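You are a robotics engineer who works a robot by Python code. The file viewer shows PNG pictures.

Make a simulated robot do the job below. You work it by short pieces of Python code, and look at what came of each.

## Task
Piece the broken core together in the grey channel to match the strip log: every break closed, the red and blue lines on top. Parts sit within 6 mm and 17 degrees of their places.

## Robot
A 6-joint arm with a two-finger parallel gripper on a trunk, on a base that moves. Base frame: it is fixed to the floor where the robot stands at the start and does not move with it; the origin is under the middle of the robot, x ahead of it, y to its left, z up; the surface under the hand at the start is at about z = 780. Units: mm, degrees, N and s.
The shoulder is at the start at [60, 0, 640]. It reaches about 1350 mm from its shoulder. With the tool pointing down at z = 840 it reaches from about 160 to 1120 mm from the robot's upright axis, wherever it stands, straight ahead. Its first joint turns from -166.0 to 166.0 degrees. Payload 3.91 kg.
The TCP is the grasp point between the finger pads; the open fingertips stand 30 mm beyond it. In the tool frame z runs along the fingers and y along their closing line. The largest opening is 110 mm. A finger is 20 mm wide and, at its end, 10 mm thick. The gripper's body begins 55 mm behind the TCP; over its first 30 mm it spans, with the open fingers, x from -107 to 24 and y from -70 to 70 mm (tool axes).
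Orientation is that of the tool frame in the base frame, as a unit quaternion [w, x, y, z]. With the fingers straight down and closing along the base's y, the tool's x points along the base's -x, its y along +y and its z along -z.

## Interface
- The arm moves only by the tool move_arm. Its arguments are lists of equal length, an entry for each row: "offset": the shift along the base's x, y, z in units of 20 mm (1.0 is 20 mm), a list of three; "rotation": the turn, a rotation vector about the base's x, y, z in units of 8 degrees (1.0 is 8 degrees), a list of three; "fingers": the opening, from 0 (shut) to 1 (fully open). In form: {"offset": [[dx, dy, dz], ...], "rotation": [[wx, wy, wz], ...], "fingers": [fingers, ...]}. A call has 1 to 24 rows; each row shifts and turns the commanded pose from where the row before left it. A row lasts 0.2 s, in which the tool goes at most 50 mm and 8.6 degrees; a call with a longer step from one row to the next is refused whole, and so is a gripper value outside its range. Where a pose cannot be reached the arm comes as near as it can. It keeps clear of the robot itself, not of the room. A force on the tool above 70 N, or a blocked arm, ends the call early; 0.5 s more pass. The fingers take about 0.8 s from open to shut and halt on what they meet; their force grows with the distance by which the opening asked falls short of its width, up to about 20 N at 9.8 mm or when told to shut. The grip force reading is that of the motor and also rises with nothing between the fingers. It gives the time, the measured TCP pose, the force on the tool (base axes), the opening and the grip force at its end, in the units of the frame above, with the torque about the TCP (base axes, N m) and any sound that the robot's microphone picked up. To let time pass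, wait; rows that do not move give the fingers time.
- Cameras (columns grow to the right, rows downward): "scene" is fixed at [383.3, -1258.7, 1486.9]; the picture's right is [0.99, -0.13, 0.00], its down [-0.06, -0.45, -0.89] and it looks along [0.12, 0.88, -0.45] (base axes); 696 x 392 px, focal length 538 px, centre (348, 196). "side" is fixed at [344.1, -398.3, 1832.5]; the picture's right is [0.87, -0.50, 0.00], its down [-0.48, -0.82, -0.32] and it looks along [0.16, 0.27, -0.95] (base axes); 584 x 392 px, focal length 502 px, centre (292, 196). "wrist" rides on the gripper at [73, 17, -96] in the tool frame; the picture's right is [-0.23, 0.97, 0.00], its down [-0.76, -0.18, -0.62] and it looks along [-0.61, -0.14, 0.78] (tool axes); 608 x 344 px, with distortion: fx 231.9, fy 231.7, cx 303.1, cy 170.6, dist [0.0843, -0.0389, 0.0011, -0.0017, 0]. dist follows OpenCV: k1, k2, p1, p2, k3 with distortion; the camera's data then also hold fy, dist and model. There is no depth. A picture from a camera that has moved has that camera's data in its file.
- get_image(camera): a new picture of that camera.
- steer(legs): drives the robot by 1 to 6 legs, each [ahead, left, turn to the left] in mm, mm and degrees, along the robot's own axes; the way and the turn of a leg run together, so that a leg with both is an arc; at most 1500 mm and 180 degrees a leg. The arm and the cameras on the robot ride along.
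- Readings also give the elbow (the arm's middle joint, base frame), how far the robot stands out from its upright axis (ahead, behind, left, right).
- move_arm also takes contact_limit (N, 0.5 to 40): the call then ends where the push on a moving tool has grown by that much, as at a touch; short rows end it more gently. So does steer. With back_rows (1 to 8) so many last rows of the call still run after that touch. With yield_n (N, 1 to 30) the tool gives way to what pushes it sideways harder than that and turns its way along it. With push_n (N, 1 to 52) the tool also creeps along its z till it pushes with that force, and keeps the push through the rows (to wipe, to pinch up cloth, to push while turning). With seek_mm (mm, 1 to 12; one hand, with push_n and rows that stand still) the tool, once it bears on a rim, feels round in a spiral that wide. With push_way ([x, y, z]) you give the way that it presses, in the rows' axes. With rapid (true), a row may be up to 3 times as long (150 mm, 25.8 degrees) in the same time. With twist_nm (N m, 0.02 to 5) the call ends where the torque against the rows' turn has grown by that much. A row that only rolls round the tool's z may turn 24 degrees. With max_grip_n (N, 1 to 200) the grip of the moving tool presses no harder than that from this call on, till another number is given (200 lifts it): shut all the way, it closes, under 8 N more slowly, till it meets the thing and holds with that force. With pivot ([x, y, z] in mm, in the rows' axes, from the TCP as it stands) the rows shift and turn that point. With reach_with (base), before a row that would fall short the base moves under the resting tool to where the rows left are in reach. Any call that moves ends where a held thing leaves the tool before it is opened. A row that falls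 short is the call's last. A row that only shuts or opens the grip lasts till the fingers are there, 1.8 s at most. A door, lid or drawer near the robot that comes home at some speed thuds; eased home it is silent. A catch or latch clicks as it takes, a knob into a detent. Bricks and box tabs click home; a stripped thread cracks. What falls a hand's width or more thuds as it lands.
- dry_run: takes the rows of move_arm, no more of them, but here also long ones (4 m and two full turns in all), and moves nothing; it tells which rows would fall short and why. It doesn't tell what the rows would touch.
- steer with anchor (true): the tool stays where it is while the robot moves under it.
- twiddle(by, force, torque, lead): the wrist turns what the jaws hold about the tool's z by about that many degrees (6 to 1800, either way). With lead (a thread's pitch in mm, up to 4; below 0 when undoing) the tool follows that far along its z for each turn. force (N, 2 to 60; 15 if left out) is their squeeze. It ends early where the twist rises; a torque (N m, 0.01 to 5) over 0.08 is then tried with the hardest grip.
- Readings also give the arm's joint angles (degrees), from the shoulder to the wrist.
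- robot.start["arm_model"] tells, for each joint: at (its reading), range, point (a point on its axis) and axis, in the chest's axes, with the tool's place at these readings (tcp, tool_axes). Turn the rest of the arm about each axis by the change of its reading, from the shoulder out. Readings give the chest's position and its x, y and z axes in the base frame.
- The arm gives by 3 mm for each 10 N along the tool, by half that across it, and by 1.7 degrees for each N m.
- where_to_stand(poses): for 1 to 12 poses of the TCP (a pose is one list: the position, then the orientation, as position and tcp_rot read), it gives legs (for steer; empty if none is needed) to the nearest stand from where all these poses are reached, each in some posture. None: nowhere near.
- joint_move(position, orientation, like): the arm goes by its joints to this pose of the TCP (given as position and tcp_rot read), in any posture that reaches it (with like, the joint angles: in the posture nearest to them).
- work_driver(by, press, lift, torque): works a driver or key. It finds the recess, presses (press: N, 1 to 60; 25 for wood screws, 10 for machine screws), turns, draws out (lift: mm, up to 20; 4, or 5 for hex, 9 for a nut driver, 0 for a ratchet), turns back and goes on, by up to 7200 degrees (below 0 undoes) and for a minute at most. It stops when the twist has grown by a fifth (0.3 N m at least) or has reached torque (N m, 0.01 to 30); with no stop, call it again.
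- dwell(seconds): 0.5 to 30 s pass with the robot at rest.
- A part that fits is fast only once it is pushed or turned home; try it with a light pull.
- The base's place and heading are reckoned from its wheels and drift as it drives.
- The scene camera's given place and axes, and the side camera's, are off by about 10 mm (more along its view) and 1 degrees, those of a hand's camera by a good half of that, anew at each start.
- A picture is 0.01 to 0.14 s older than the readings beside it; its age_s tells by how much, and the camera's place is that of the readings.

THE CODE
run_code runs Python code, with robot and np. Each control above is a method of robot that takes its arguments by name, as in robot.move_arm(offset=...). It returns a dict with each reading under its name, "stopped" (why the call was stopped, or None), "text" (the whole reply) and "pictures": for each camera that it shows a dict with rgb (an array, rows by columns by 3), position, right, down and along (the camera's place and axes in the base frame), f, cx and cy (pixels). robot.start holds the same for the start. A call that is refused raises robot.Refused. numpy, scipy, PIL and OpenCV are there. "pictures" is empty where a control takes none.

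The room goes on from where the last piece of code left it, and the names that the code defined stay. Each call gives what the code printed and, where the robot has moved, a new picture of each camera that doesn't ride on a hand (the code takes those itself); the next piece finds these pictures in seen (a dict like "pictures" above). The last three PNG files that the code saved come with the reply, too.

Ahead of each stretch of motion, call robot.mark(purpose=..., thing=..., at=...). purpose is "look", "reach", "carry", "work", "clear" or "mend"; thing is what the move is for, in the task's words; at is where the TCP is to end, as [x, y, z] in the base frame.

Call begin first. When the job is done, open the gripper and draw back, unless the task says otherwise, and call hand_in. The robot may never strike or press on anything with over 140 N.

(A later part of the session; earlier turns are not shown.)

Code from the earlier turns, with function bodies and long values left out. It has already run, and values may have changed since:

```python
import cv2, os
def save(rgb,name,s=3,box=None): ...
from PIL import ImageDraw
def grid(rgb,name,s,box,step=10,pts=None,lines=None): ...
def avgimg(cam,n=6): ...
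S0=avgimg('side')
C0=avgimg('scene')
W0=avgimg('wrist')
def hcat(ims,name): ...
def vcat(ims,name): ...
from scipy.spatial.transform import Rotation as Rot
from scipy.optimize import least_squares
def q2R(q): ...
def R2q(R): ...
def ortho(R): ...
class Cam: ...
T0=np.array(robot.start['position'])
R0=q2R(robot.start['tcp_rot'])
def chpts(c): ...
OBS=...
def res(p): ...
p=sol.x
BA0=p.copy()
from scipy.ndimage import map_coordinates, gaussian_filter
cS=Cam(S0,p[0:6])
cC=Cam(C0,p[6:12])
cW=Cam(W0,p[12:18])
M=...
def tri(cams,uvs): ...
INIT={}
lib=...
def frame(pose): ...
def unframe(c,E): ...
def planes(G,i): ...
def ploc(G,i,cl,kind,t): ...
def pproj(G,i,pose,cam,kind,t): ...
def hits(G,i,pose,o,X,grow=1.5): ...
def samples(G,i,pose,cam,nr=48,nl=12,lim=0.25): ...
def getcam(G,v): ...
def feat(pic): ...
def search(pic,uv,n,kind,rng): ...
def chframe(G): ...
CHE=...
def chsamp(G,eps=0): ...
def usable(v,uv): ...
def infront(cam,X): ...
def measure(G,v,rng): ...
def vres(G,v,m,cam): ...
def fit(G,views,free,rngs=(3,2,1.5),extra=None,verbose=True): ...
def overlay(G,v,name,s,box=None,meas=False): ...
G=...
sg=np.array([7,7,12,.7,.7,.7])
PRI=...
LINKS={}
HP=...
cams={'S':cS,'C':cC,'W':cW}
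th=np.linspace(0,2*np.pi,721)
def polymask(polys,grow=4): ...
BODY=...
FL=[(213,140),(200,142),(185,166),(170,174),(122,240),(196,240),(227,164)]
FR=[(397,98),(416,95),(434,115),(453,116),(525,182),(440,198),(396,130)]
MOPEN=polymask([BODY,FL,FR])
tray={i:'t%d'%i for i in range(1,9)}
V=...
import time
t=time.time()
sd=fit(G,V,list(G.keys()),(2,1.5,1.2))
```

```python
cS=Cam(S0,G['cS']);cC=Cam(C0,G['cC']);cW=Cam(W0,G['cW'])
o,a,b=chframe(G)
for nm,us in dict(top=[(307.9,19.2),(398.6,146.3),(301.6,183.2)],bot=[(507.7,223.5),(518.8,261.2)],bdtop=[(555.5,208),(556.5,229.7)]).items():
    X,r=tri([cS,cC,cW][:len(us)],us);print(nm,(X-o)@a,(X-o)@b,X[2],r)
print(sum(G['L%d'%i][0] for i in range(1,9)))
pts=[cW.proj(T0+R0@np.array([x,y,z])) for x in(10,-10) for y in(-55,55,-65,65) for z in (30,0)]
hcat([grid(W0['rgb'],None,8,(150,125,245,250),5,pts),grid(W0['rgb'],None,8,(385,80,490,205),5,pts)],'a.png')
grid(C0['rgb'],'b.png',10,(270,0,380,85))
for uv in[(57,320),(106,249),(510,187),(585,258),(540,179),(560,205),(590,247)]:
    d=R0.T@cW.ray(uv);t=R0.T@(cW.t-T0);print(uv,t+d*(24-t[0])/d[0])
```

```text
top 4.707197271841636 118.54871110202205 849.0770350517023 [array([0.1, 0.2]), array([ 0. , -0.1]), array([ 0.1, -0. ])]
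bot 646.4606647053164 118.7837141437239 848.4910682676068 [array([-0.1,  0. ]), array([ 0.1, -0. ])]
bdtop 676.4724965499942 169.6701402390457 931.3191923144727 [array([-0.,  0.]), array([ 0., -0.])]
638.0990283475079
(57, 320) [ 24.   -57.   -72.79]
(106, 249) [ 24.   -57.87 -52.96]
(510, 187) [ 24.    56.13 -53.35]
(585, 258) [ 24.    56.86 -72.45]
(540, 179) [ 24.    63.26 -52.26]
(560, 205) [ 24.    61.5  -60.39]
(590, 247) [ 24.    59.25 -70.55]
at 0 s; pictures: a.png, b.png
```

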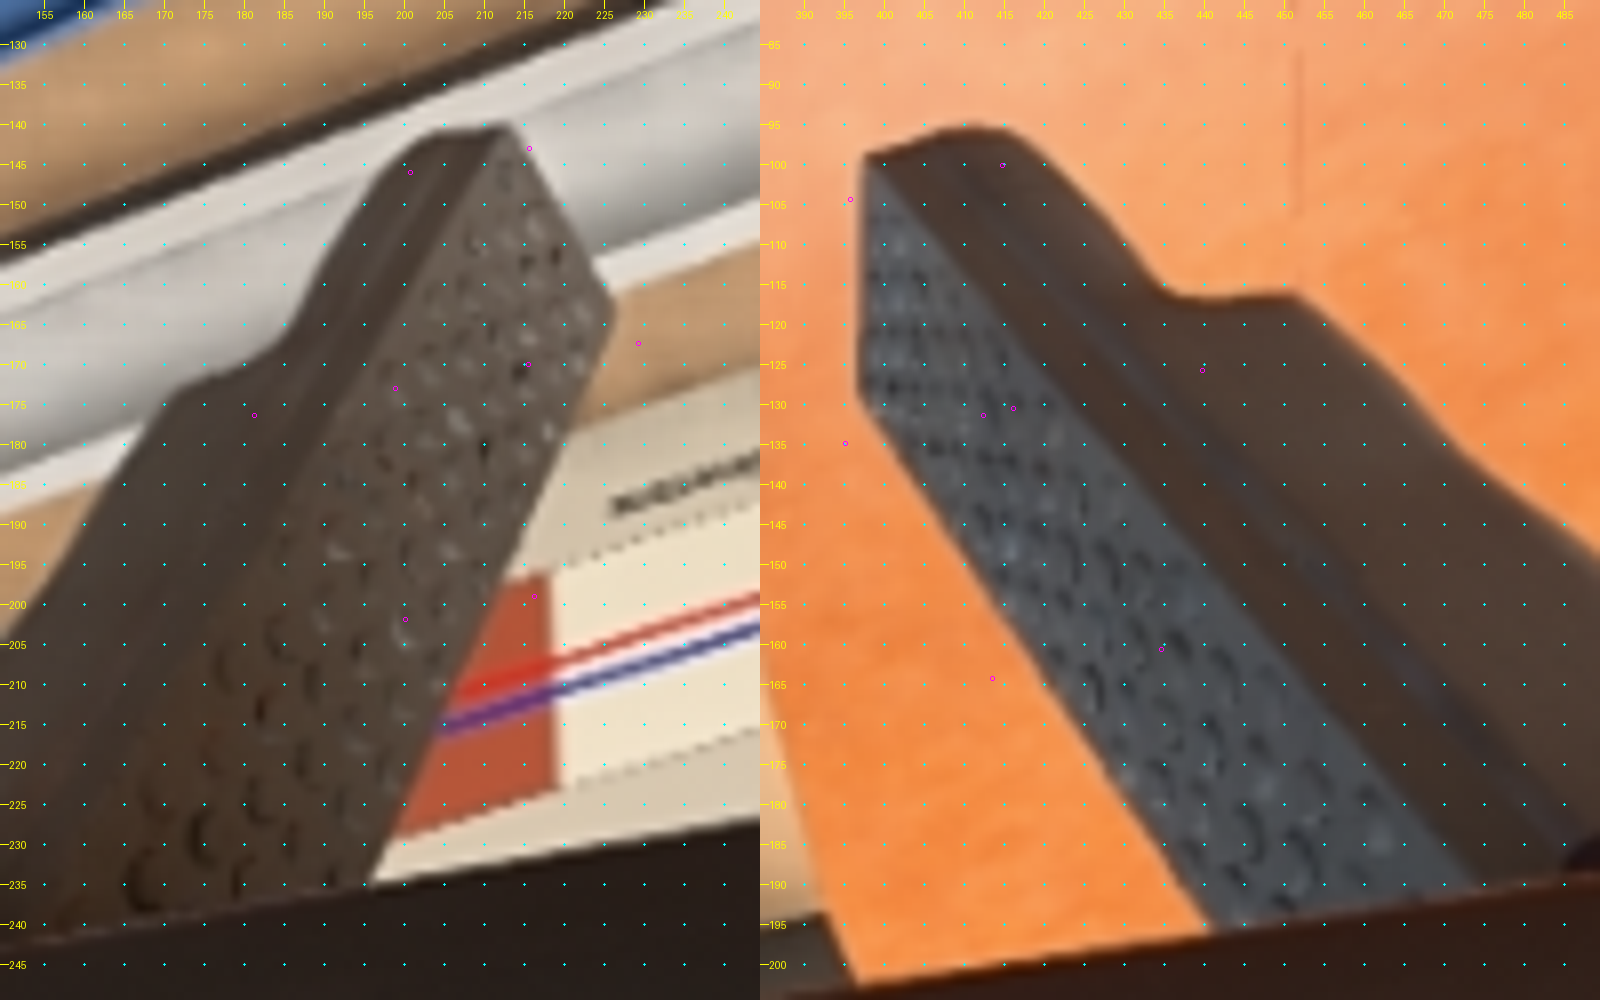

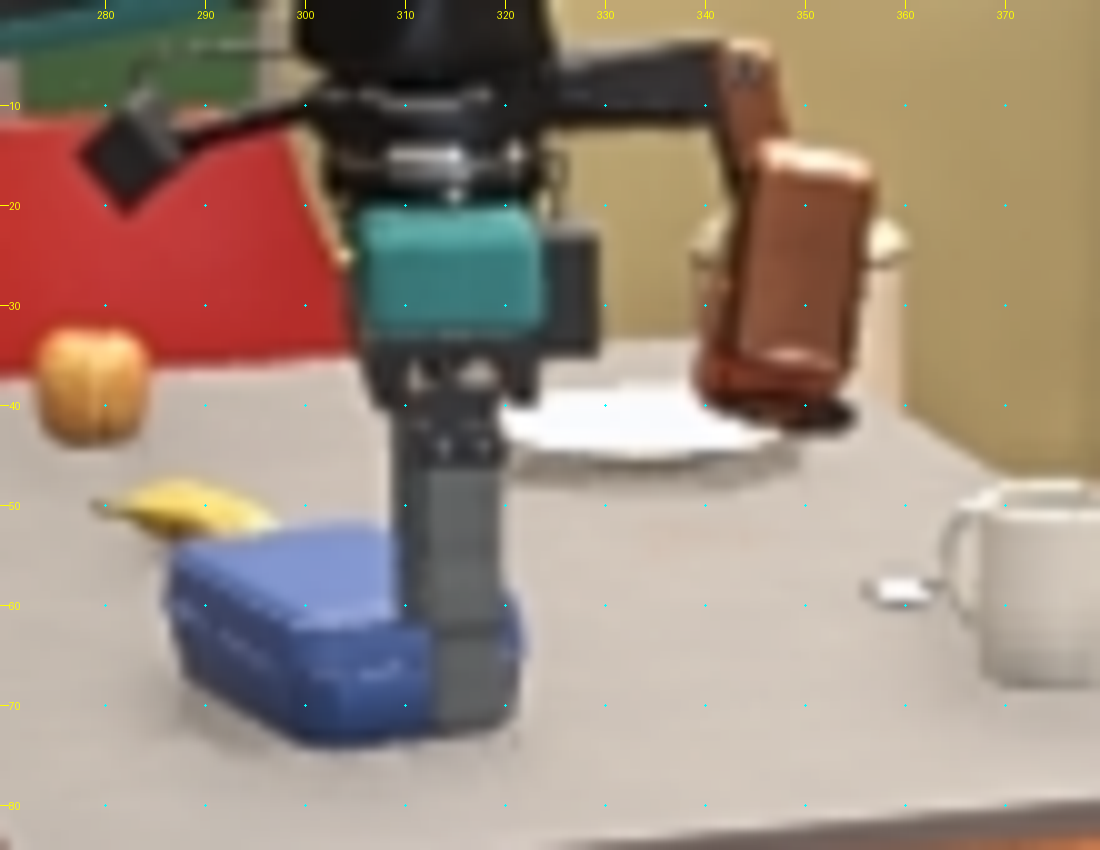

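```python
WT=dict(W0);WT.pop('F',None);c0=Cam(W0);WT['position']=R0.T@(c0.t-T0);WT['right'],WT['down'],WT['along']=(R0.T@c0.R).T
G['fg']=np.array([30.,10.,0.]);PRI['fg']=(np.array([30.,10,0]),np.array([.5,.3,.5]))
FOBS=[(109.9,[(213,140.2),(227,163.5),(397.5,98.8),(396.5,129.5)])]
def fcorn(g):
    z,hw,dy=G['fg'];return np.array([[hw,-g/2-dy,z],[-hw,-g/2-dy,z],[hw,g/2+dy,z],[-hw,g/2+dy,z]])
def fres():
    cam=Cam(WT,G['cW']);return np.concatenate([((cam.proj(fcorn(g))-np.array(uv))/0.5).ravel() for g,uv in FOBS])
LINKS['fing']=(fres,['cW','fg'])
sd=fit(G,V,list(G.keys()),(1.5,1.2))
for k in('cS','cC','cW','ch','fg','R','zt','t1'): print(k,G[k],sd[k])
print(fres()*.5)
mot=r'''
from scipy.interpolate import CubicSpline, PchipInterpolator
LOG=[]
def grasp_pose(pose,tilt,sx,d,ds=0):
    # tilt: lean of the hand about the core axis (same sense as roll); sx=+1: tool x points downhole
    c,E=frame(np.r_[pose[:4],tilt,pose[5]]);x=sx*E[:,0];z=-E[:,2];R=np.array([x,np.cross(z,x),z]).T
    return c+E[:,0]*ds-z*(30-d),R
def rows(Ps,Rs,gs):
    off=[];rot=[];p,R=CMD['p'],CMD['R']
    for q,S in zip(Ps,Rs):
        off.append(((q-p)/20).tolist());rot.append((np.degrees(Rot.from_matrix(S@R.T).as_rotvec())/8).tolist());p,R=q,S
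    return dict(offset=off,rotation=rot,fingers=[float(np.clip(g/110,0,1)) for g in gs])
def state(r):
    global last
    last=r;LOG.append({k:v for k,v in r.items() if k!='pictures'})
    p=np.array(r['position']);R=q2R(r['tcp_rot'])
    print('t',r['clock'],'stop',r['stopped'],'p',p,'err',p-CMD['p'],np.degrees(Rot.from_matrix(R@CMD['R'].T).as_rotvec()),'F',r['wrist_force'],'T',r['wrist_torque'],'g',r['grip_width'],r['gripper_force'],{k:v for k,v in r.items() if 'sound' in k or 'mean' in k})
    return p,R
def run(Ps,Rs,gs,**kw):
    a=rows(Ps,Rs,gs);r=robot.move_arm(**a,**kw)
    CMD.update(p=np.array(Ps[-1]),R=np.array(Rs[-1]),g=gs[-1]);p,R=state(r)
    if r['stopped']: CMD.update(p=p,R=R);print(r['text'])
    return r
def ease(n,f=0.25):
    t=(np.arange(n*20)+.5)/(n*20);v=np.minimum(np.minimum(t,1-t)/f,1);v=np.sin(v*np.pi/2);s=np.cumsum(v);return (s/s[-1])[19::20]
def ss(u,a,b):
    t=np.clip((u-a)/(b-a),0,1);return t*t*(3-2*t)
def lin(p,R,n,g=None,hold=0,u=None):
    u=np.r_[ease(n) if u is None else u,np.ones(hold)];rv=Rot.from_matrix(R@CMD['R'].T).as_rotvec();g=CMD['g'] if g is None else g
    return [CMD['p']+(p-CMD['p'])*t for t in u],[Rot.from_rotvec(rv*t).as_matrix()@CMD['R'] for t in u],[g]*len(u)
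def bez(ctrl,n):
    from math import comb
    ctrl=np.array(ctrl);m=len(ctrl)-1;t=np.linspace(0,1,600)
    B=sum(comb(m,k)*(t**k*(1-t)**(m-k))[:,None]*ctrl[k] for k in range(m+1))
    s=np.r_[0,np.cumsum(np.linalg.norm(np.diff(B,axis=0),axis=1))];u=ease(n)
    return np.array([np.interp(u*s[-1],s,B[:,k]) for k in range(3)]).T,u
RD=np.diag([-1.,1,-1])
def eul(R): return Rot.from_matrix(R@RD).as_euler('ZYX',degrees=True)
def eulR(e): return Rot.from_euler('ZYX',e,degrees=True).as_matrix()@RD
def steps(path):
    a=rows(*path);return round(np.linalg.norm(a['offset'],axis=1).max()*20,1),round(np.linalg.norm(a['rotation'],axis=1).max()*8,1)
def gmask(g):
    cam=Cam(WT,G['cW']);polys=[BODY]
    for s in(-1,1):
        for z0,z1,t0,t1 in((30,6,10,11),(9,-25,19,20),(-25,-53,20,24)):
            X=np.array([[x,s*(g/2+y),z] for x in(-10.3,10.3) for z,t in((z0,t0),(z1,t1)) for y in(0,t)])
            polys.append(cv2.convexHull(cam.proj(X).astype(np.float32))[:,0])
    return polymask(polys,4)
'''
exec(mot)
CMD=dict(p=T0.copy(),R=R0.copy(),g=110)
pg,Rg=grasp_pose(G['t1'],33,1,4.5)
pre=pg-Rg[:,2]*70
n=18
Ps,u=bez([CMD['p'],CMD['p']+np.array([0,-150,-20]),pre-Rg[:,2]*110,pre],n)
e0,e1=eul(CMD['R']),eul(Rg);print(e0,e1,pg,pre)
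path=(Ps,[eulR(e0+(e1-e0)*t) for t in u],[66]*n)
print(steps(path));print(robot.dry_run(**rows(*path))['text'])
```

```text
fit n 3491 median 0.18
cS [ -3.03  -1.07 -15.26  -0.56   0.36  -0.18] [3.02 3.33 4.56 0.14 0.15 0.14]
cC [ 3.94  3.22 12.85 -0.76  0.62  0.58] [3.63 2.81 7.66 0.07 0.12 0.14]
cW [-0.15  1.5   2.57  0.02 -0.27  0.37] [0.34 0.51 1.27 0.14 0.12 0.11]
ch [641.54 219.8  779.15   9.28 650.72  68.84  21.59  38.13   7.75  22.59  34.85  27.78   2.36   6.65] [1.37 0.7  2.34 0.13 3.25 0.4  0.79 0.78 0.33 0.17 0.86 0.4  0.89 1.58]
fg [29.99  9.67  0.22] [0.49 0.16 0.46]
R [23.69  9.11] [0.12 0.16]
zt [805.58] [2.19]
t1 [ 557.55 -103.87  805.59 -161.42   45.     -0.03] [1.43 2.07 2.18 0.22 0.53 0.16]
[ 0.13 -0.62 -0.13  0.38 -0.15  0.17  0.17  0.09]
[-0.11 -0.   -0.11] [-71.42  -0.03  33.  ] [ 544.39 -108.29  826.97] [ 508.24 -120.41  885.68]
(np.float64(34.4), np.float64(5.3))
every row is in reach
at 0 s; pictures: scene, side
```

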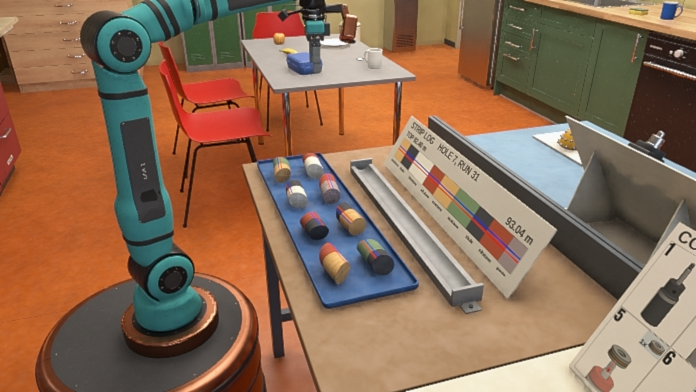

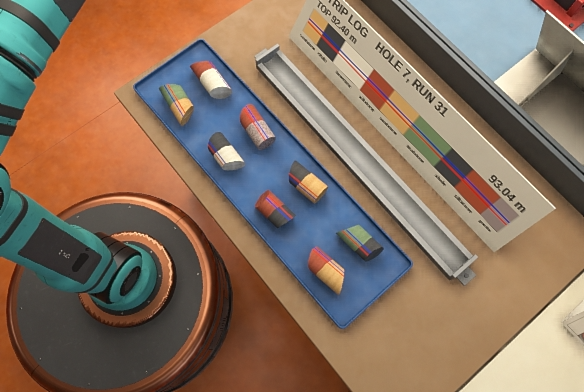

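```python
robot.mark(purpose='reach',thing='first core piece (sandstone and shale)',at=pg.round(1).tolist())
r=run(*path)
print(r['text']);print(r['pictures'].keys())
cur=dict(tray)
def wview(n=3,pieces=None,add=True):
    pic=avgimg('wrist',n);k='j%d'%len([x for x in G if x[0]=='j']);G[k]=np.zeros(6);PRI[k]=(np.zeros(6),np.array([.4,.4,.4,.1,.1,.1]))
    v=dict(pic=pic,cam='cW',jit=k,pieces=dict(cur if pieces is None else pieces),mask=gmask(last['grip_width']),rs=2,sig=0.9,tcp=(np.array(last['position']),q2R(last['tcp_rot'])),g=last['grip_width'])
    if add: V.append(v)
    return v
v=wview()
overlay(G,v,'a.png',2.5)
grid(v['pic']['rgb'],'b.png',8,(220,90,400,190),5,Cam(WT,G['cW']).proj(fcorn(last['grip_width'])));
```

```text
t 4.8 stop None p [ 508.8 -121.6  886.3] err [ 0.56 -1.19  0.62] [ 0.14 -0.13  0.04] F [0.3, -1.2, -0.1] T [0.0, 0.01, 0.01] g 65.5 0.2 {}
clock: 4.8
position: [508.8, -121.6, 886.3]
tcp_rot: [0.166, 0.559, 0.778, 0.232]
wrist_force: [0.3, -1.2, -0.1]
wrist_torque: [0.0, 0.01, 0.01]
grip_width: 65.5
gripper_force: 0.2
joint angles: [24.8, -19.2, 0.0, 130.5, 30.7, 47.5, 29.7]
elbow: [-78.8, 63.5, 1215.8]
joints allow a turn about the tool's z of: [140.0, -200.0]
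robot x, y, heading: [0.7, -0.9, -0.0]
stands out: [561.0, 305.0, 305.0, 305.0]
chest position: [61.5, 0.7, 639.0]
chest axes: [[1.0, 0.0, -0.0013], [0.0, 1.0, 0.0001], [0.0013, -0.0001, 1.0]]
dict_keys([])
at 5 s; pictures: scene, side, a.png, b.png
```

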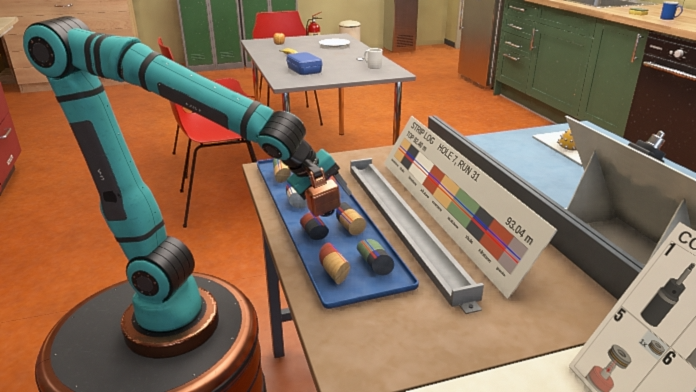

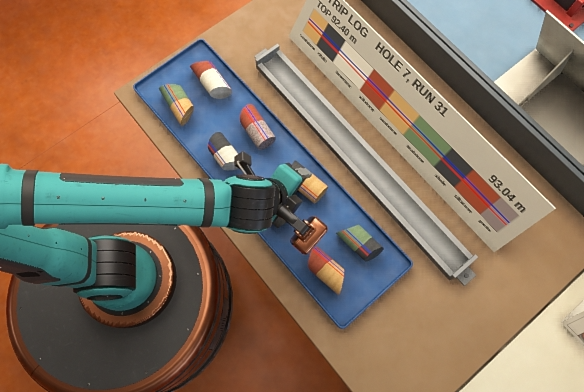

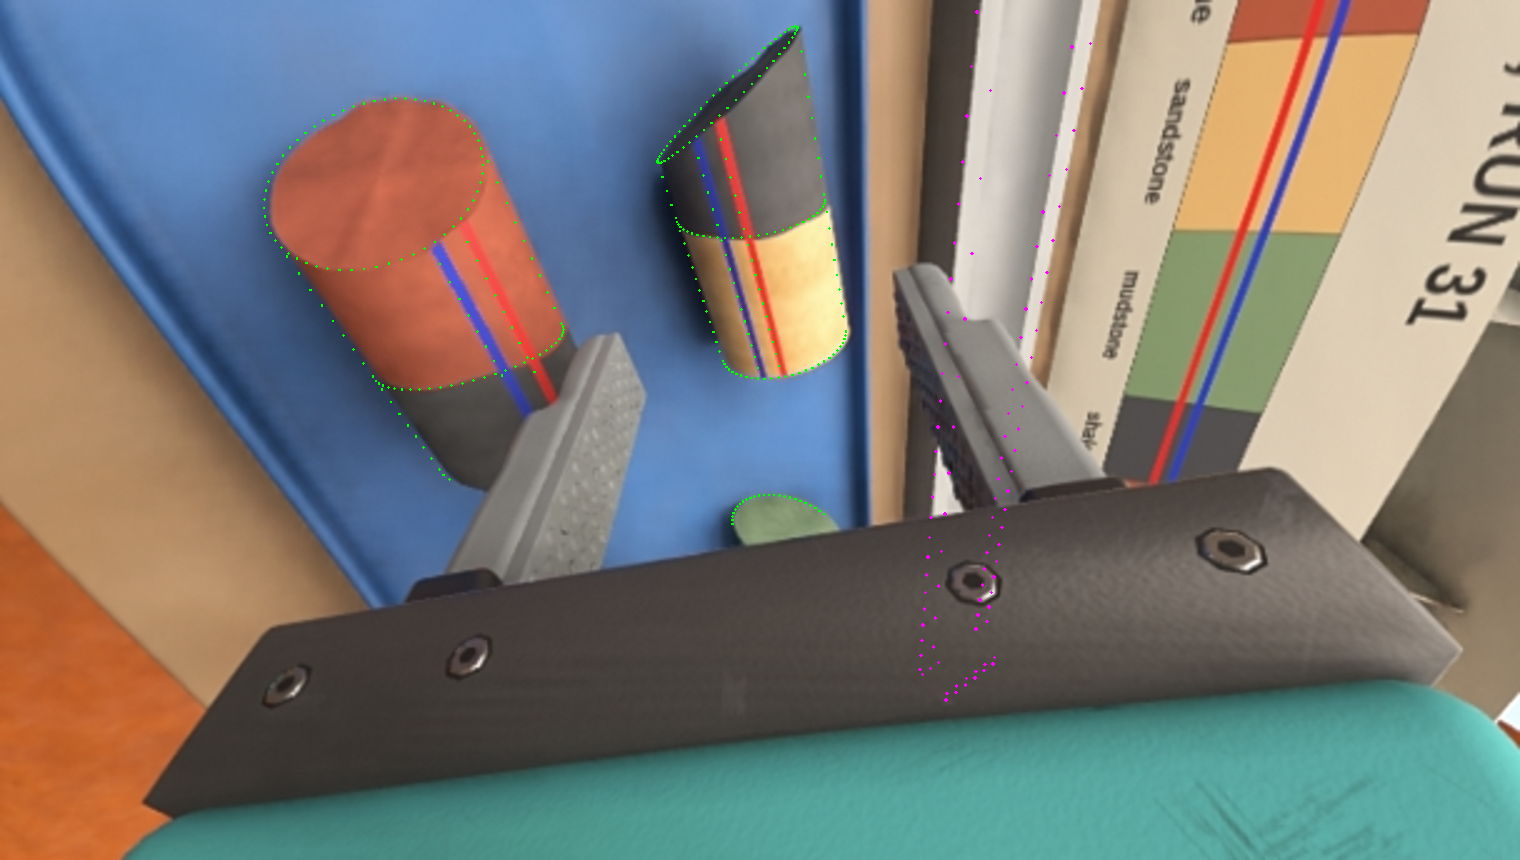

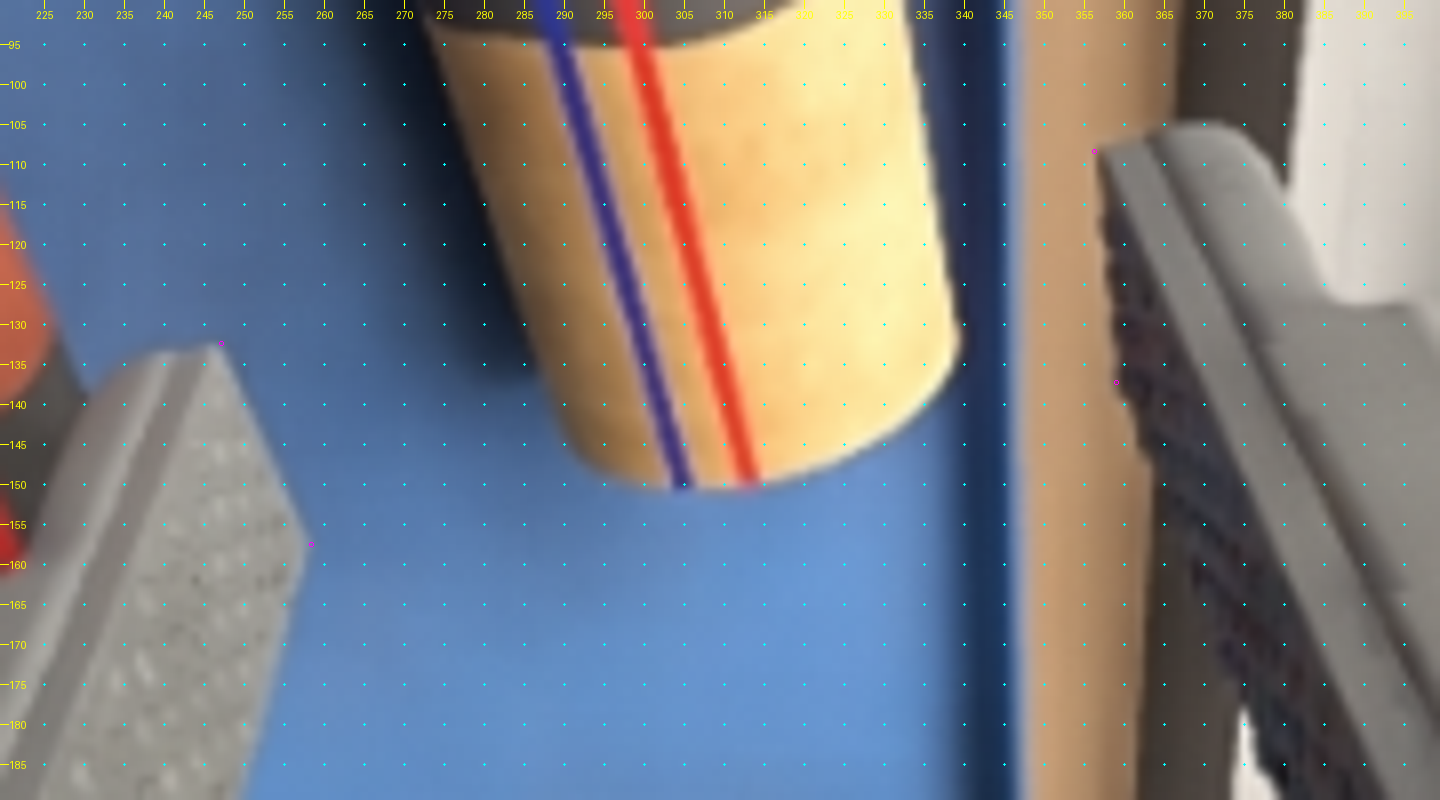

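```python
FOBS.append((65.5,[(246.5,132.3),(258.2,157.3),(356.4,107.8),(359.2,137.3)]))
G['jW0']=np.zeros(6);PRI['jW0']=(np.zeros(6),np.array([.4,.4,.4,.1,.1,.1]));V[2]['jit']='jW0'
sd=fit(G,V,list(G.keys()),(2,1.5,1.2))
for k in('cS','cC','cW','ch','fg','R','zt','t1','j0','jW0','L1'): print(k,G[k],sd[k])
print(fres()*.5)
overlay(G,v,'a.png',4,(80,0,460,230));
```

```text
fit n 3768 median 0.18
cS [ -2.91  -1.53 -15.93  -0.56   0.38  -0.25] [2.67 2.53 1.96 0.13 0.13 0.09]
cC [ 5.6   2.45 12.3  -0.76  0.57  0.53] [2.58 1.79 2.78 0.06 0.1  0.1 ]
cW [-0.35  1.57  1.9  -0.04 -0.18  0.34] [0.28 0.47 1.01 0.12 0.09 0.09]
ch [641.84 219.95 779.96   9.36 650.74  68.85  21.63  38.17   7.74  22.6   34.87  27.78   2.39   6.65] [0.89 0.56 1.32 0.09 1.18 0.23 0.78 0.77 0.32 0.13 0.84 0.38 0.88 1.58]
fg [29.94  9.74  0.49] [0.48 0.12 0.3 ]
R [23.72  9.08] [0.06 0.13]
zt [806.29] [1.09]
t1 [ 558.24 -103.73  806.33 -161.26   45.15   -0.04] [0.74 0.62 1.07 0.17 0.37 0.15]
j0 [-0.11 -0.06  0.    0.    0.01 -0.03] [0.38 0.37 0.38 0.09 0.08 0.08]
jW0 [-0.04  0.11 -0.01 -0.01 -0.03 -0.01] [0.39 0.37 0.38 0.08 0.08 0.07]
L1 [81.55] [0.27]
[-0.06 -0.87 -0.27  0.24 -0.13  0.05  0.13  0.07  0.43 -0.09 -0.02  0.23  0.06  0.39 -0.01 -0.07]
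at 5 s; pictures: a.png
```

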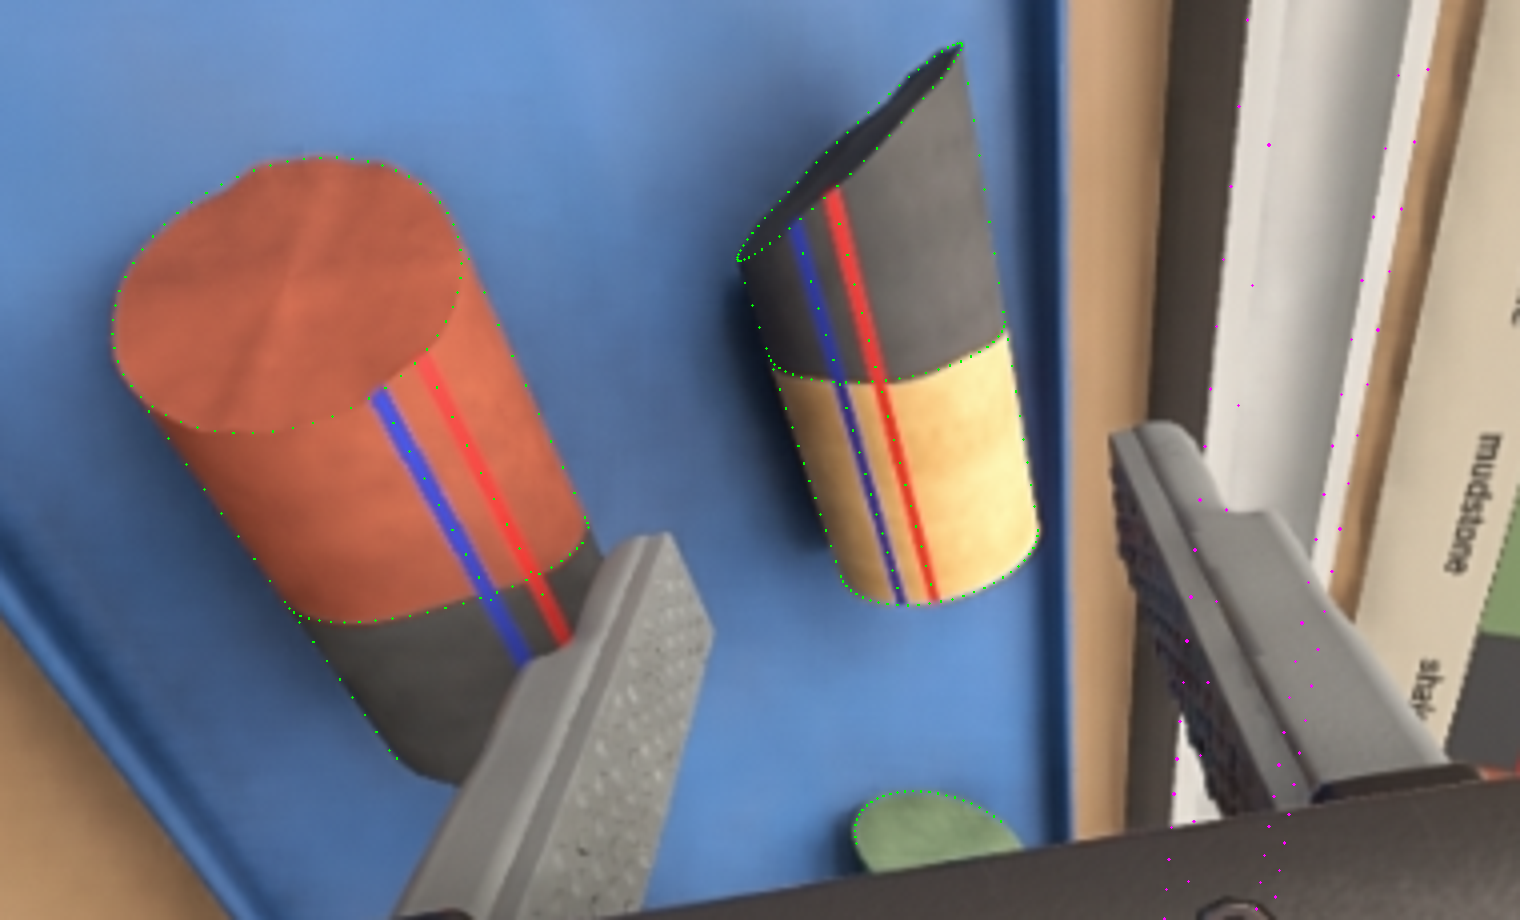

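```python
pg,Rg=grasp_pose(G['t1'],34,1,5)
def rel(v,pk):
    # piece pose in the tool frame as this wrist view sees it
    cam=getcam(G,v);ct=Cam(WT,G['cW']);c,E=frame(G[pk]);M_=ct.R@cam.R.T
    return ct.t+M_@(c-cam.t),M_@E
def showrel(v,pk):
    c,E=rel(v,pk);print(pk,'in tool: x %.1f y %.1f depth %.1f'%(c[0],c[1],30-c[2]),'axis',np.degrees(E[1:,0]),'roll vs tool %.1f'%np.degrees(np.arctan2(E[2,1],-E[2,2])))
r=run(*lin(pg-Rg[:,2]*12,Rg,7,53))
v=wview();sd=fit(G,V,list(G.keys()),(2,1.2))
for k in('cW','ch','R','zt','t1',v['jit']): print(k,G[k],sd[k])
showrel(v,'t1')
overlay(G,v,'a.png',3,(60,0,520,260));
```

```text
t 6.6 stop None p [ 538.3 -113.4  838.4] err [-0.34 -3.05  1.39] [0.1  0.01 0.01] F [0.4, -0.2, 0.4] T [0.01, -0.01, -0.01] g 52.5 0.1 {}
fit n 4000 median 0.19
cW [-0.25  1.59  1.95 -0.01 -0.22  0.35] [0.25 0.45 1.   0.11 0.08 0.09]
ch [641.57 219.69 779.62   9.32 651.15  68.84  21.72  38.14   7.75  22.6   34.89  27.81   2.36   6.67] [0.83 0.53 1.23 0.09 1.03 0.22 0.77 0.77 0.32 0.13 0.85 0.38 0.89 1.58]
R [23.74  9.06] [0.05 0.12]
zt [806.02] [0.98]
t1 [ 557.72 -104.12  806.04 -161.3    45.12   -0.06] [0.66 0.5  0.97 0.15 0.28 0.14]
j2 [ 0.44 -0.28  0.08  0.05  0.05  0.  ] [0.3  0.3  0.31 0.08 0.07 0.07]
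t1 in tool: x 2.8 y 0.4 depth -8.0 axis [-0.22  0.05] roll vs tool 11.1
at 7 s; pictures: scene, side, a.png
```

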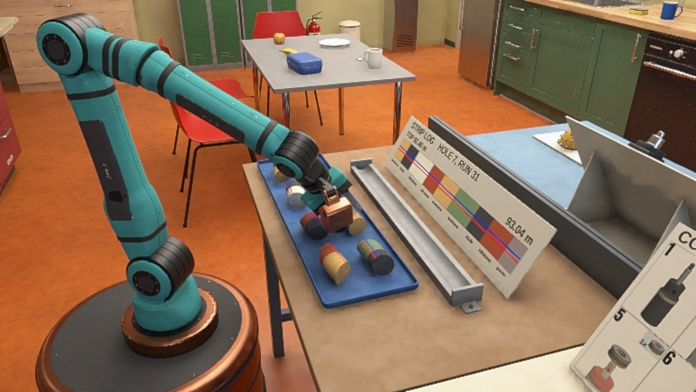

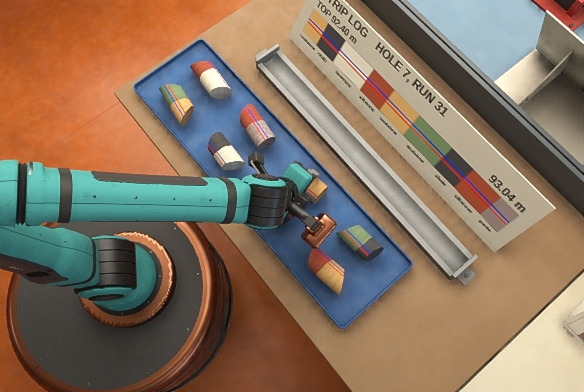

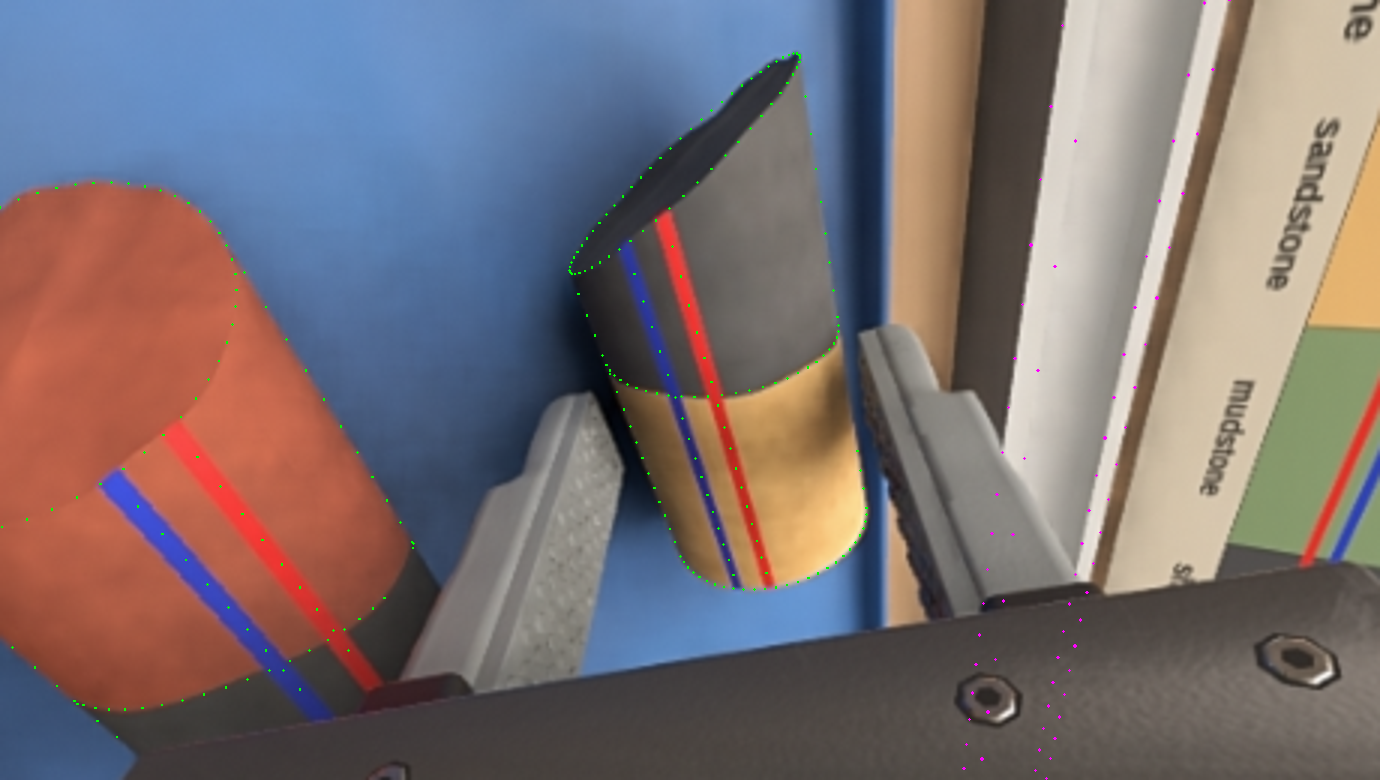

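```python
def sync():
    CMD.update(p=np.array(last['position']),R=q2R(last['tcp_rot']))
sync()
pg,Rg=grasp_pose(G['t1'],34,1,5.3)
r=run(*lin(pg,Rg,6),contact_limit=4);sync()
v=wview();sd=fit(G,V,list(G.keys()),(2,1.2))
for k in('cW','zt','t1',v['jit']): print(k,G[k],sd[k])
showrel(v,'t1')
overlay(G,v,'a.png',3,(60,0,520,260));
```

```text
t 8.4 stop stopped in row 6: the force on the tool changed by as much as was asked; the commanded pose now lies on the row's line, as far along as the tool got p [ 542.6 -109.2  829.8] err [-2.03 -0.67  3.29] [0.12 0.02 0.05] F [0.7, 0.7, 1.2] T [-0.03, -0.02, 0.04] g 52.5 0.0 {}
clock: 8.4
position: [542.6, -109.2, 829.8]
tcp_rot: [0.17, 0.557, 0.777, 0.238]
wrist_force: [0.7, 0.7, 1.2]
wrist_torque: [-0.03, -0.02, 0.04]
grip_width: 52.5
gripper_force: 0.0
joint angles: [21.4, -14.2, 0.0, 133.3, 35.0, 38.9, 26.6]
elbow: [-34.6, 39.4, 1228.4]
joints allow a turn about the tool's z of: [140.0, -200.0]
robot x, y, heading: [0.7, -0.9, -0.0]
stands out: [590.0, 305.0, 305.0, 305.0]
chest position: [61.8, 0.6, 639.0]
chest axes: [[1.0, 0.0, -0.0017], [0.0, 1.0, 0.0003], [0.0017, -0.0003, 1.0]]
stopped in row 6: the force on the tool changed by as much as was asked; the commanded pose now lies on the row's line, as far along as the tool got
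fit n 4202 median 0.2
cW [-0.2   1.62  2.03  0.01 -0.24  0.35] [0.24 0.44 1.   0.11 0.08 0.09]
zt [805.91] [0.95]
t1 [ 557.59 -104.1   805.91 -161.29   45.13   -0.08] [0.64 0.46 0.93 0.14 0.24 0.14]
j3 [ 0.38  0.01  0.13 -0.   -0.03  0.02] [0.26 0.26 0.25 0.08 0.07 0.07]
t1 in tool: x -0.1 y 0.3 depth 1.9 axis [-0.19  0.06] roll vs tool 11.1
at 8 s; pictures: scene, side, a.png
```

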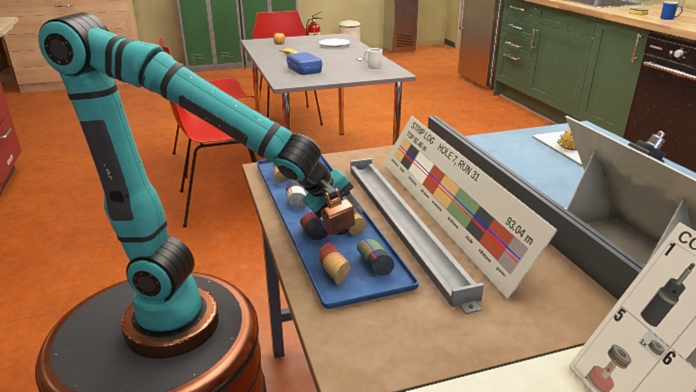

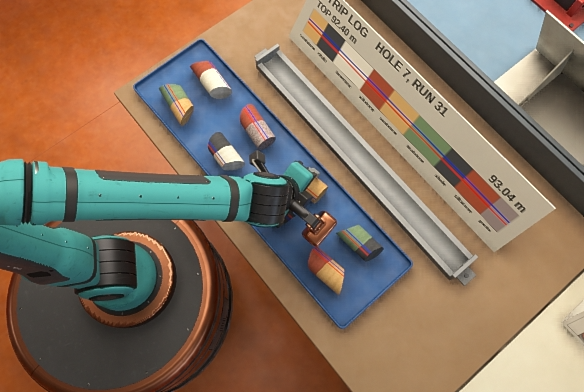

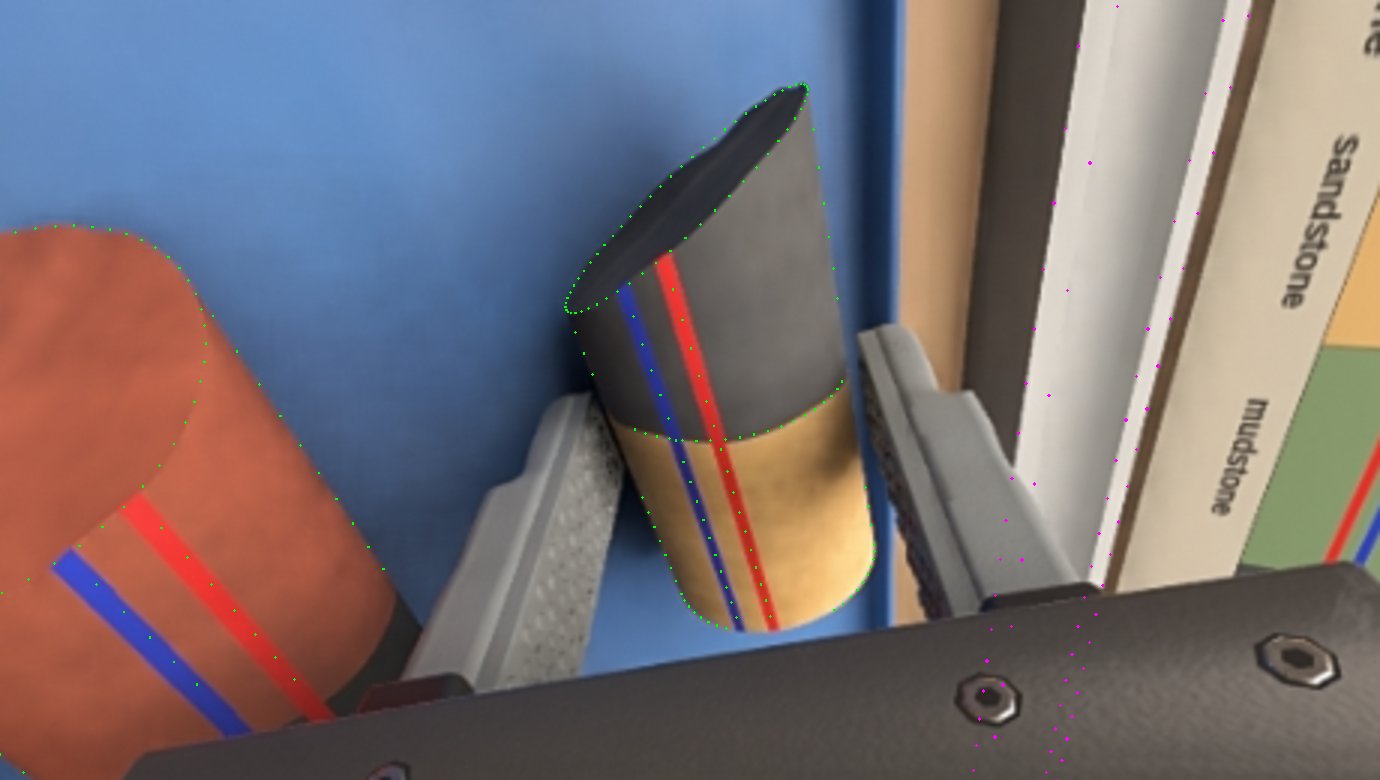

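```python
sync()
pg,Rg=grasp_pose(G['t1'],33,1,3.6)
Ps,Rs,gs=lin(pg,Rg,3,49.5,hold=1,u=[.2,.6,1]);gs[-1]=0
r=run(Ps,Rs,gs);sync()
def newpose(i,name,pose=None,sig=(4,4,4,4,10,3)):
    G[name]=np.array(G[cur[i]] if pose is None else pose,float).copy();PRI[name]=(G[name].copy(),np.array(sig,float));cur[i]=name
newpose(1,'g1')
v=wview();v['mask']=gmask(last['grip_width'])
sd=fit(G,[v],['g1',v['jit']],(2,1.2));print(G['g1'],sd['g1'])
showrel(v,'g1')
overlay(G,v,'a.png',3,(60,0,520,260));
```

```text
t 10.0 stop None p [ 544.1 -108.6  828.4] err [0.14 0.09 0.35] [-0.14 -0.32 -0.04] F [0.6, -0.4, 0.1] T [0.0, -0.04, 0.02] g 46.8 20.1 {}
fit n 185 median 0.2
[ 557.5  -104.26  805.84 -161.34   45.     -0.16] [0.2  0.23 0.31 0.2  0.38 0.22]
g1 in tool: x -0.4 y -0.1 depth 3.7 axis [-0.15 -0.09] roll vs tool 11.7
at 10 s; pictures: scene, side, a.png
```

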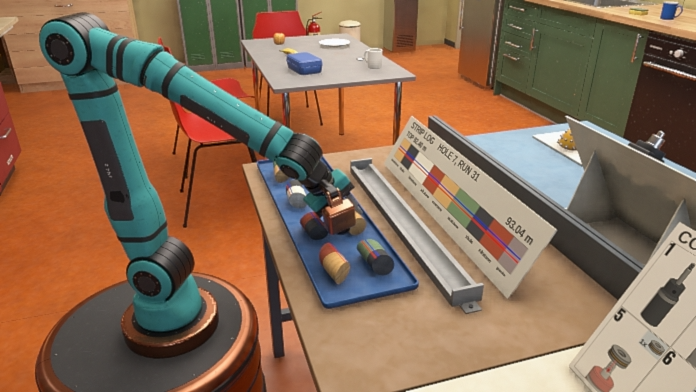

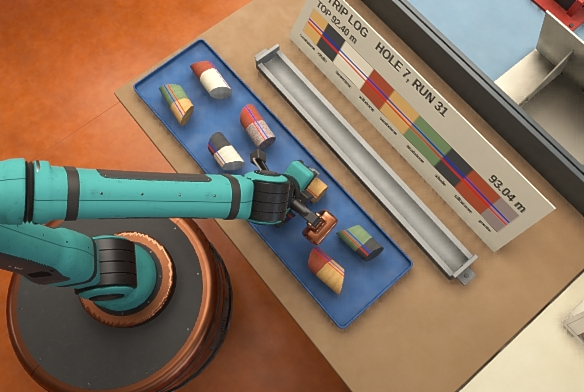

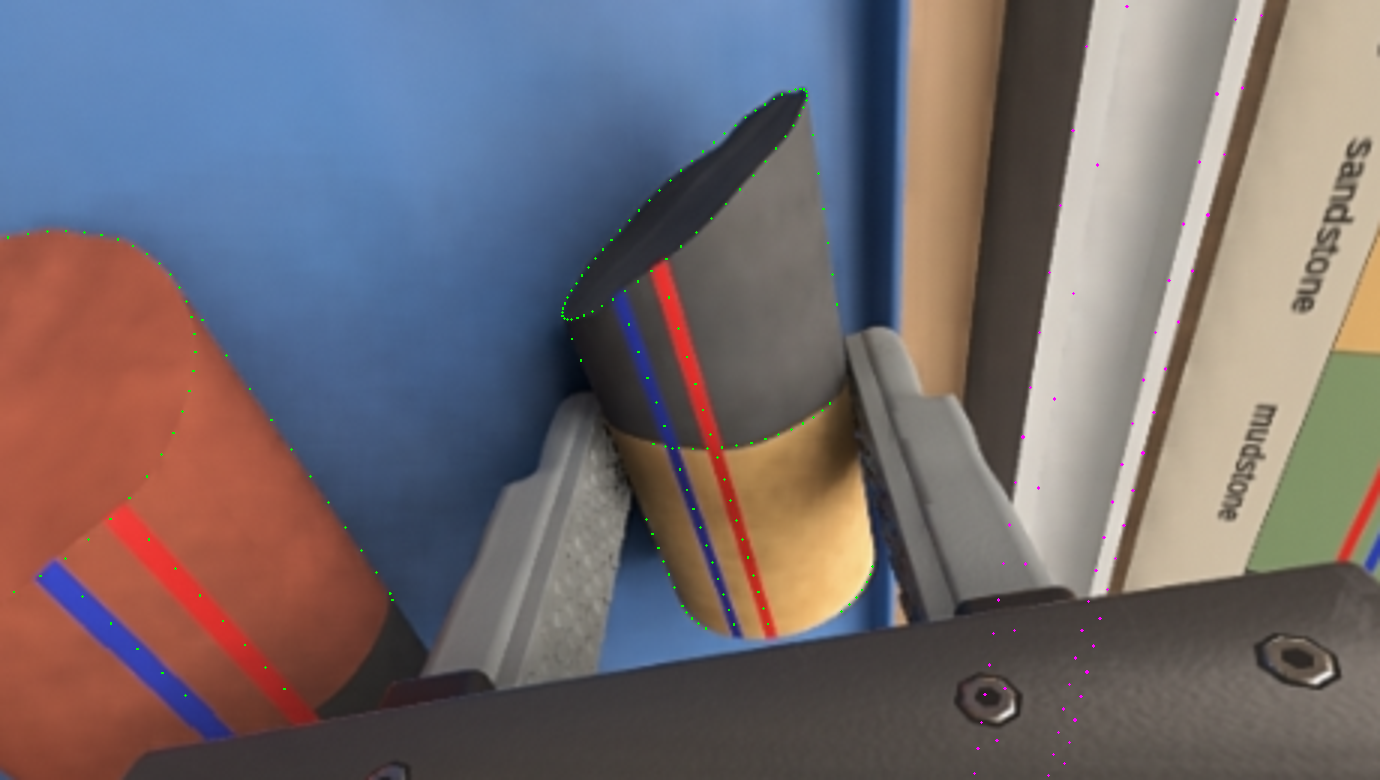

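```python
def boxpts(x,y,z,st=6):
    ax=[np.linspace(a,b,max(2,int(abs(b-a)/st)+1)) for a,b in(x,y,z)]
    X=np.stack(np.meshgrid(*ax,indexing='ij'),-1);m=np.ones(X.shape[:3],bool);m[1:-1,1:-1,1:-1]=False;return X[m]
def handpts(g):
    f=np.concatenate([boxpts((-10,10),(s*g/2,s*(g/2+t)),z,3) for s in(-1,1) for t,z in((10,(9,30)),(20,(-53,9)))])
    b=np.concatenate([boxpts((-45,24),(-60,60),(-120,-53)),boxpts((-125,-65),(-45,45),(-140,-53)),boxpts((55,95),(-3,37),(-125,-80))])
    return f,b
def pdist(i,pose,X):
    c,E=frame(pose);Y=(X-c)@E;A,B,_=planes(G,i);dr=np.hypot(Y[:,1],Y[:,2])-23.8
    da=np.maximum(-(Y[:,0]-A[0]-Y[:,1:]@A[1:])/np.sqrt(1+A[1:]@A[1:]),(Y[:,0]-B[0]-Y[:,1:]@B[1:])/np.sqrt(1+B[1:]@B[1:]))
    return np.maximum(dr,da)
def envdist(X):
    o,a,b=chframe(G);c=G['ch'];s=(X-o)@a;w=(X-o)@b;h=X[:,2]-o[2]
    rail=np.maximum.reduce([abs(w)-c[5]/2,h-c[6],-s-8,s-c[4]-8,25.0-np.hypot(w,h-(ZSEAT+1.2-o[2]))])
    pl=np.maximum.reduce([abs(w)-c[5]/2,h-c[7],np.minimum(abs(s+4),abs(s-c[4]-4))-4])
    bd=np.maximum.reduce([(83+h*0.58-w)/1.156,h-152,-s-24,s-677])
    return dict(tray=(X[:,2]-(G['zt'][0]-23.6)).min(),rail=rail.min(),plate=pl.min(),board=bd.min())
ZSEAT=811.0
def clearance(path,held=None,g=None):
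    out={}
    def up(k,d,n):
        if k not in out or d<out[k][0]: out[k]=(round(float(d),1),n)
    for n,(p_,R_,g_) in enumerate(zip(*path)):
        f,b=handpts(g or max(g_,47));parts={'fing':f,'body':b}
        if held:
            i,c,E=held;th=np.arange(36)*np.pi/18;A=ploc(G,i,np.array([0,0,99.]),np.zeros(36),th);B=ploc(G,i,np.array([0,0,99.]),np.ones(36),th)
            parts['held']=c+np.concatenate([A+(B-A)*t for t in np.linspace(0,1,8)])@E.T
        for nm,X in parts.items():
            X=p_+X@R_.T
            for k,d in envdist(X).items(): up(nm+'-'+k,d,n)
            for j,pk in cur.items():
                if not held or j!=held[0]: up('%s-P%d'%(nm,j),pdist(j,G[pk],X).min(),n)
    return {k:x for k,x in out.items() if x[0]<20}
hc,hE=rel(v,'g1')
def chpose(i,s0,z,roll=0,w=0):
    o,a,b=chframe(G);c=o+a*(s0+G['L%d'%i][0]/2)+b*w;return np.r_[c[:2],z,G['ch'][3],roll,0]
def tool_for(pose,hc,hE):
    c,E=frame(pose);R=E@hE.T;return c-R@hc,R
def held_pose(hc,hE):
    p_,R_=np.array(last['position']),q2R(last['tcp_rot']);return unframe(p_+R_@hc,R_@hE)
pt,Rt=tool_for(chpose(1,3.5,ZSEAT,2.7),hc,hE);print(pt,eul(Rt))
robot.mark(purpose='carry',thing='first core piece (sandstone and shale)',at=pt.round(1).tolist())
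q=G['g1']+np.array([0,0,42,0,-14,0]);pl,Rl=tool_for(q,hc,hE)
path=lin(pl,Rl,4);print(clearance(path,(1,hc,hE)))
r=run(*path);sync()
newpose(1,'h1',held_pose(hc,hE))
v=wview();sd=fit(G,[v],['h1',v['jit']],(2,1.2));showrel(v,'h1');hc,hE=rel(v,'h1')
overlay(G,v,'a.png',3,(60,0,520,260));
```

```text
[644.49 174.81 836.98] [99.19 -0.12 -9.03]
{'fing-tray': (11.8, 0), 'fing-P7': (17.5, 0), 'held-tray': (8.1, 0)}
t 11.6 stop None p [ 551.3 -105.2  871.6] err [ 2.13  1.3  -1.11] [-0.25  0.45  0.27] F [0.0, -0.1, -3.5] T [0.03, -0.01, 0.01] g 46.8 20.6 {}
fit n 214 median 0.31
h1 in tool: x 0.1 y 0.5 depth 4.5 axis [ 0.9  -0.97] roll vs tool 11.8
at 12 s; pictures: scene, side, a.png
```

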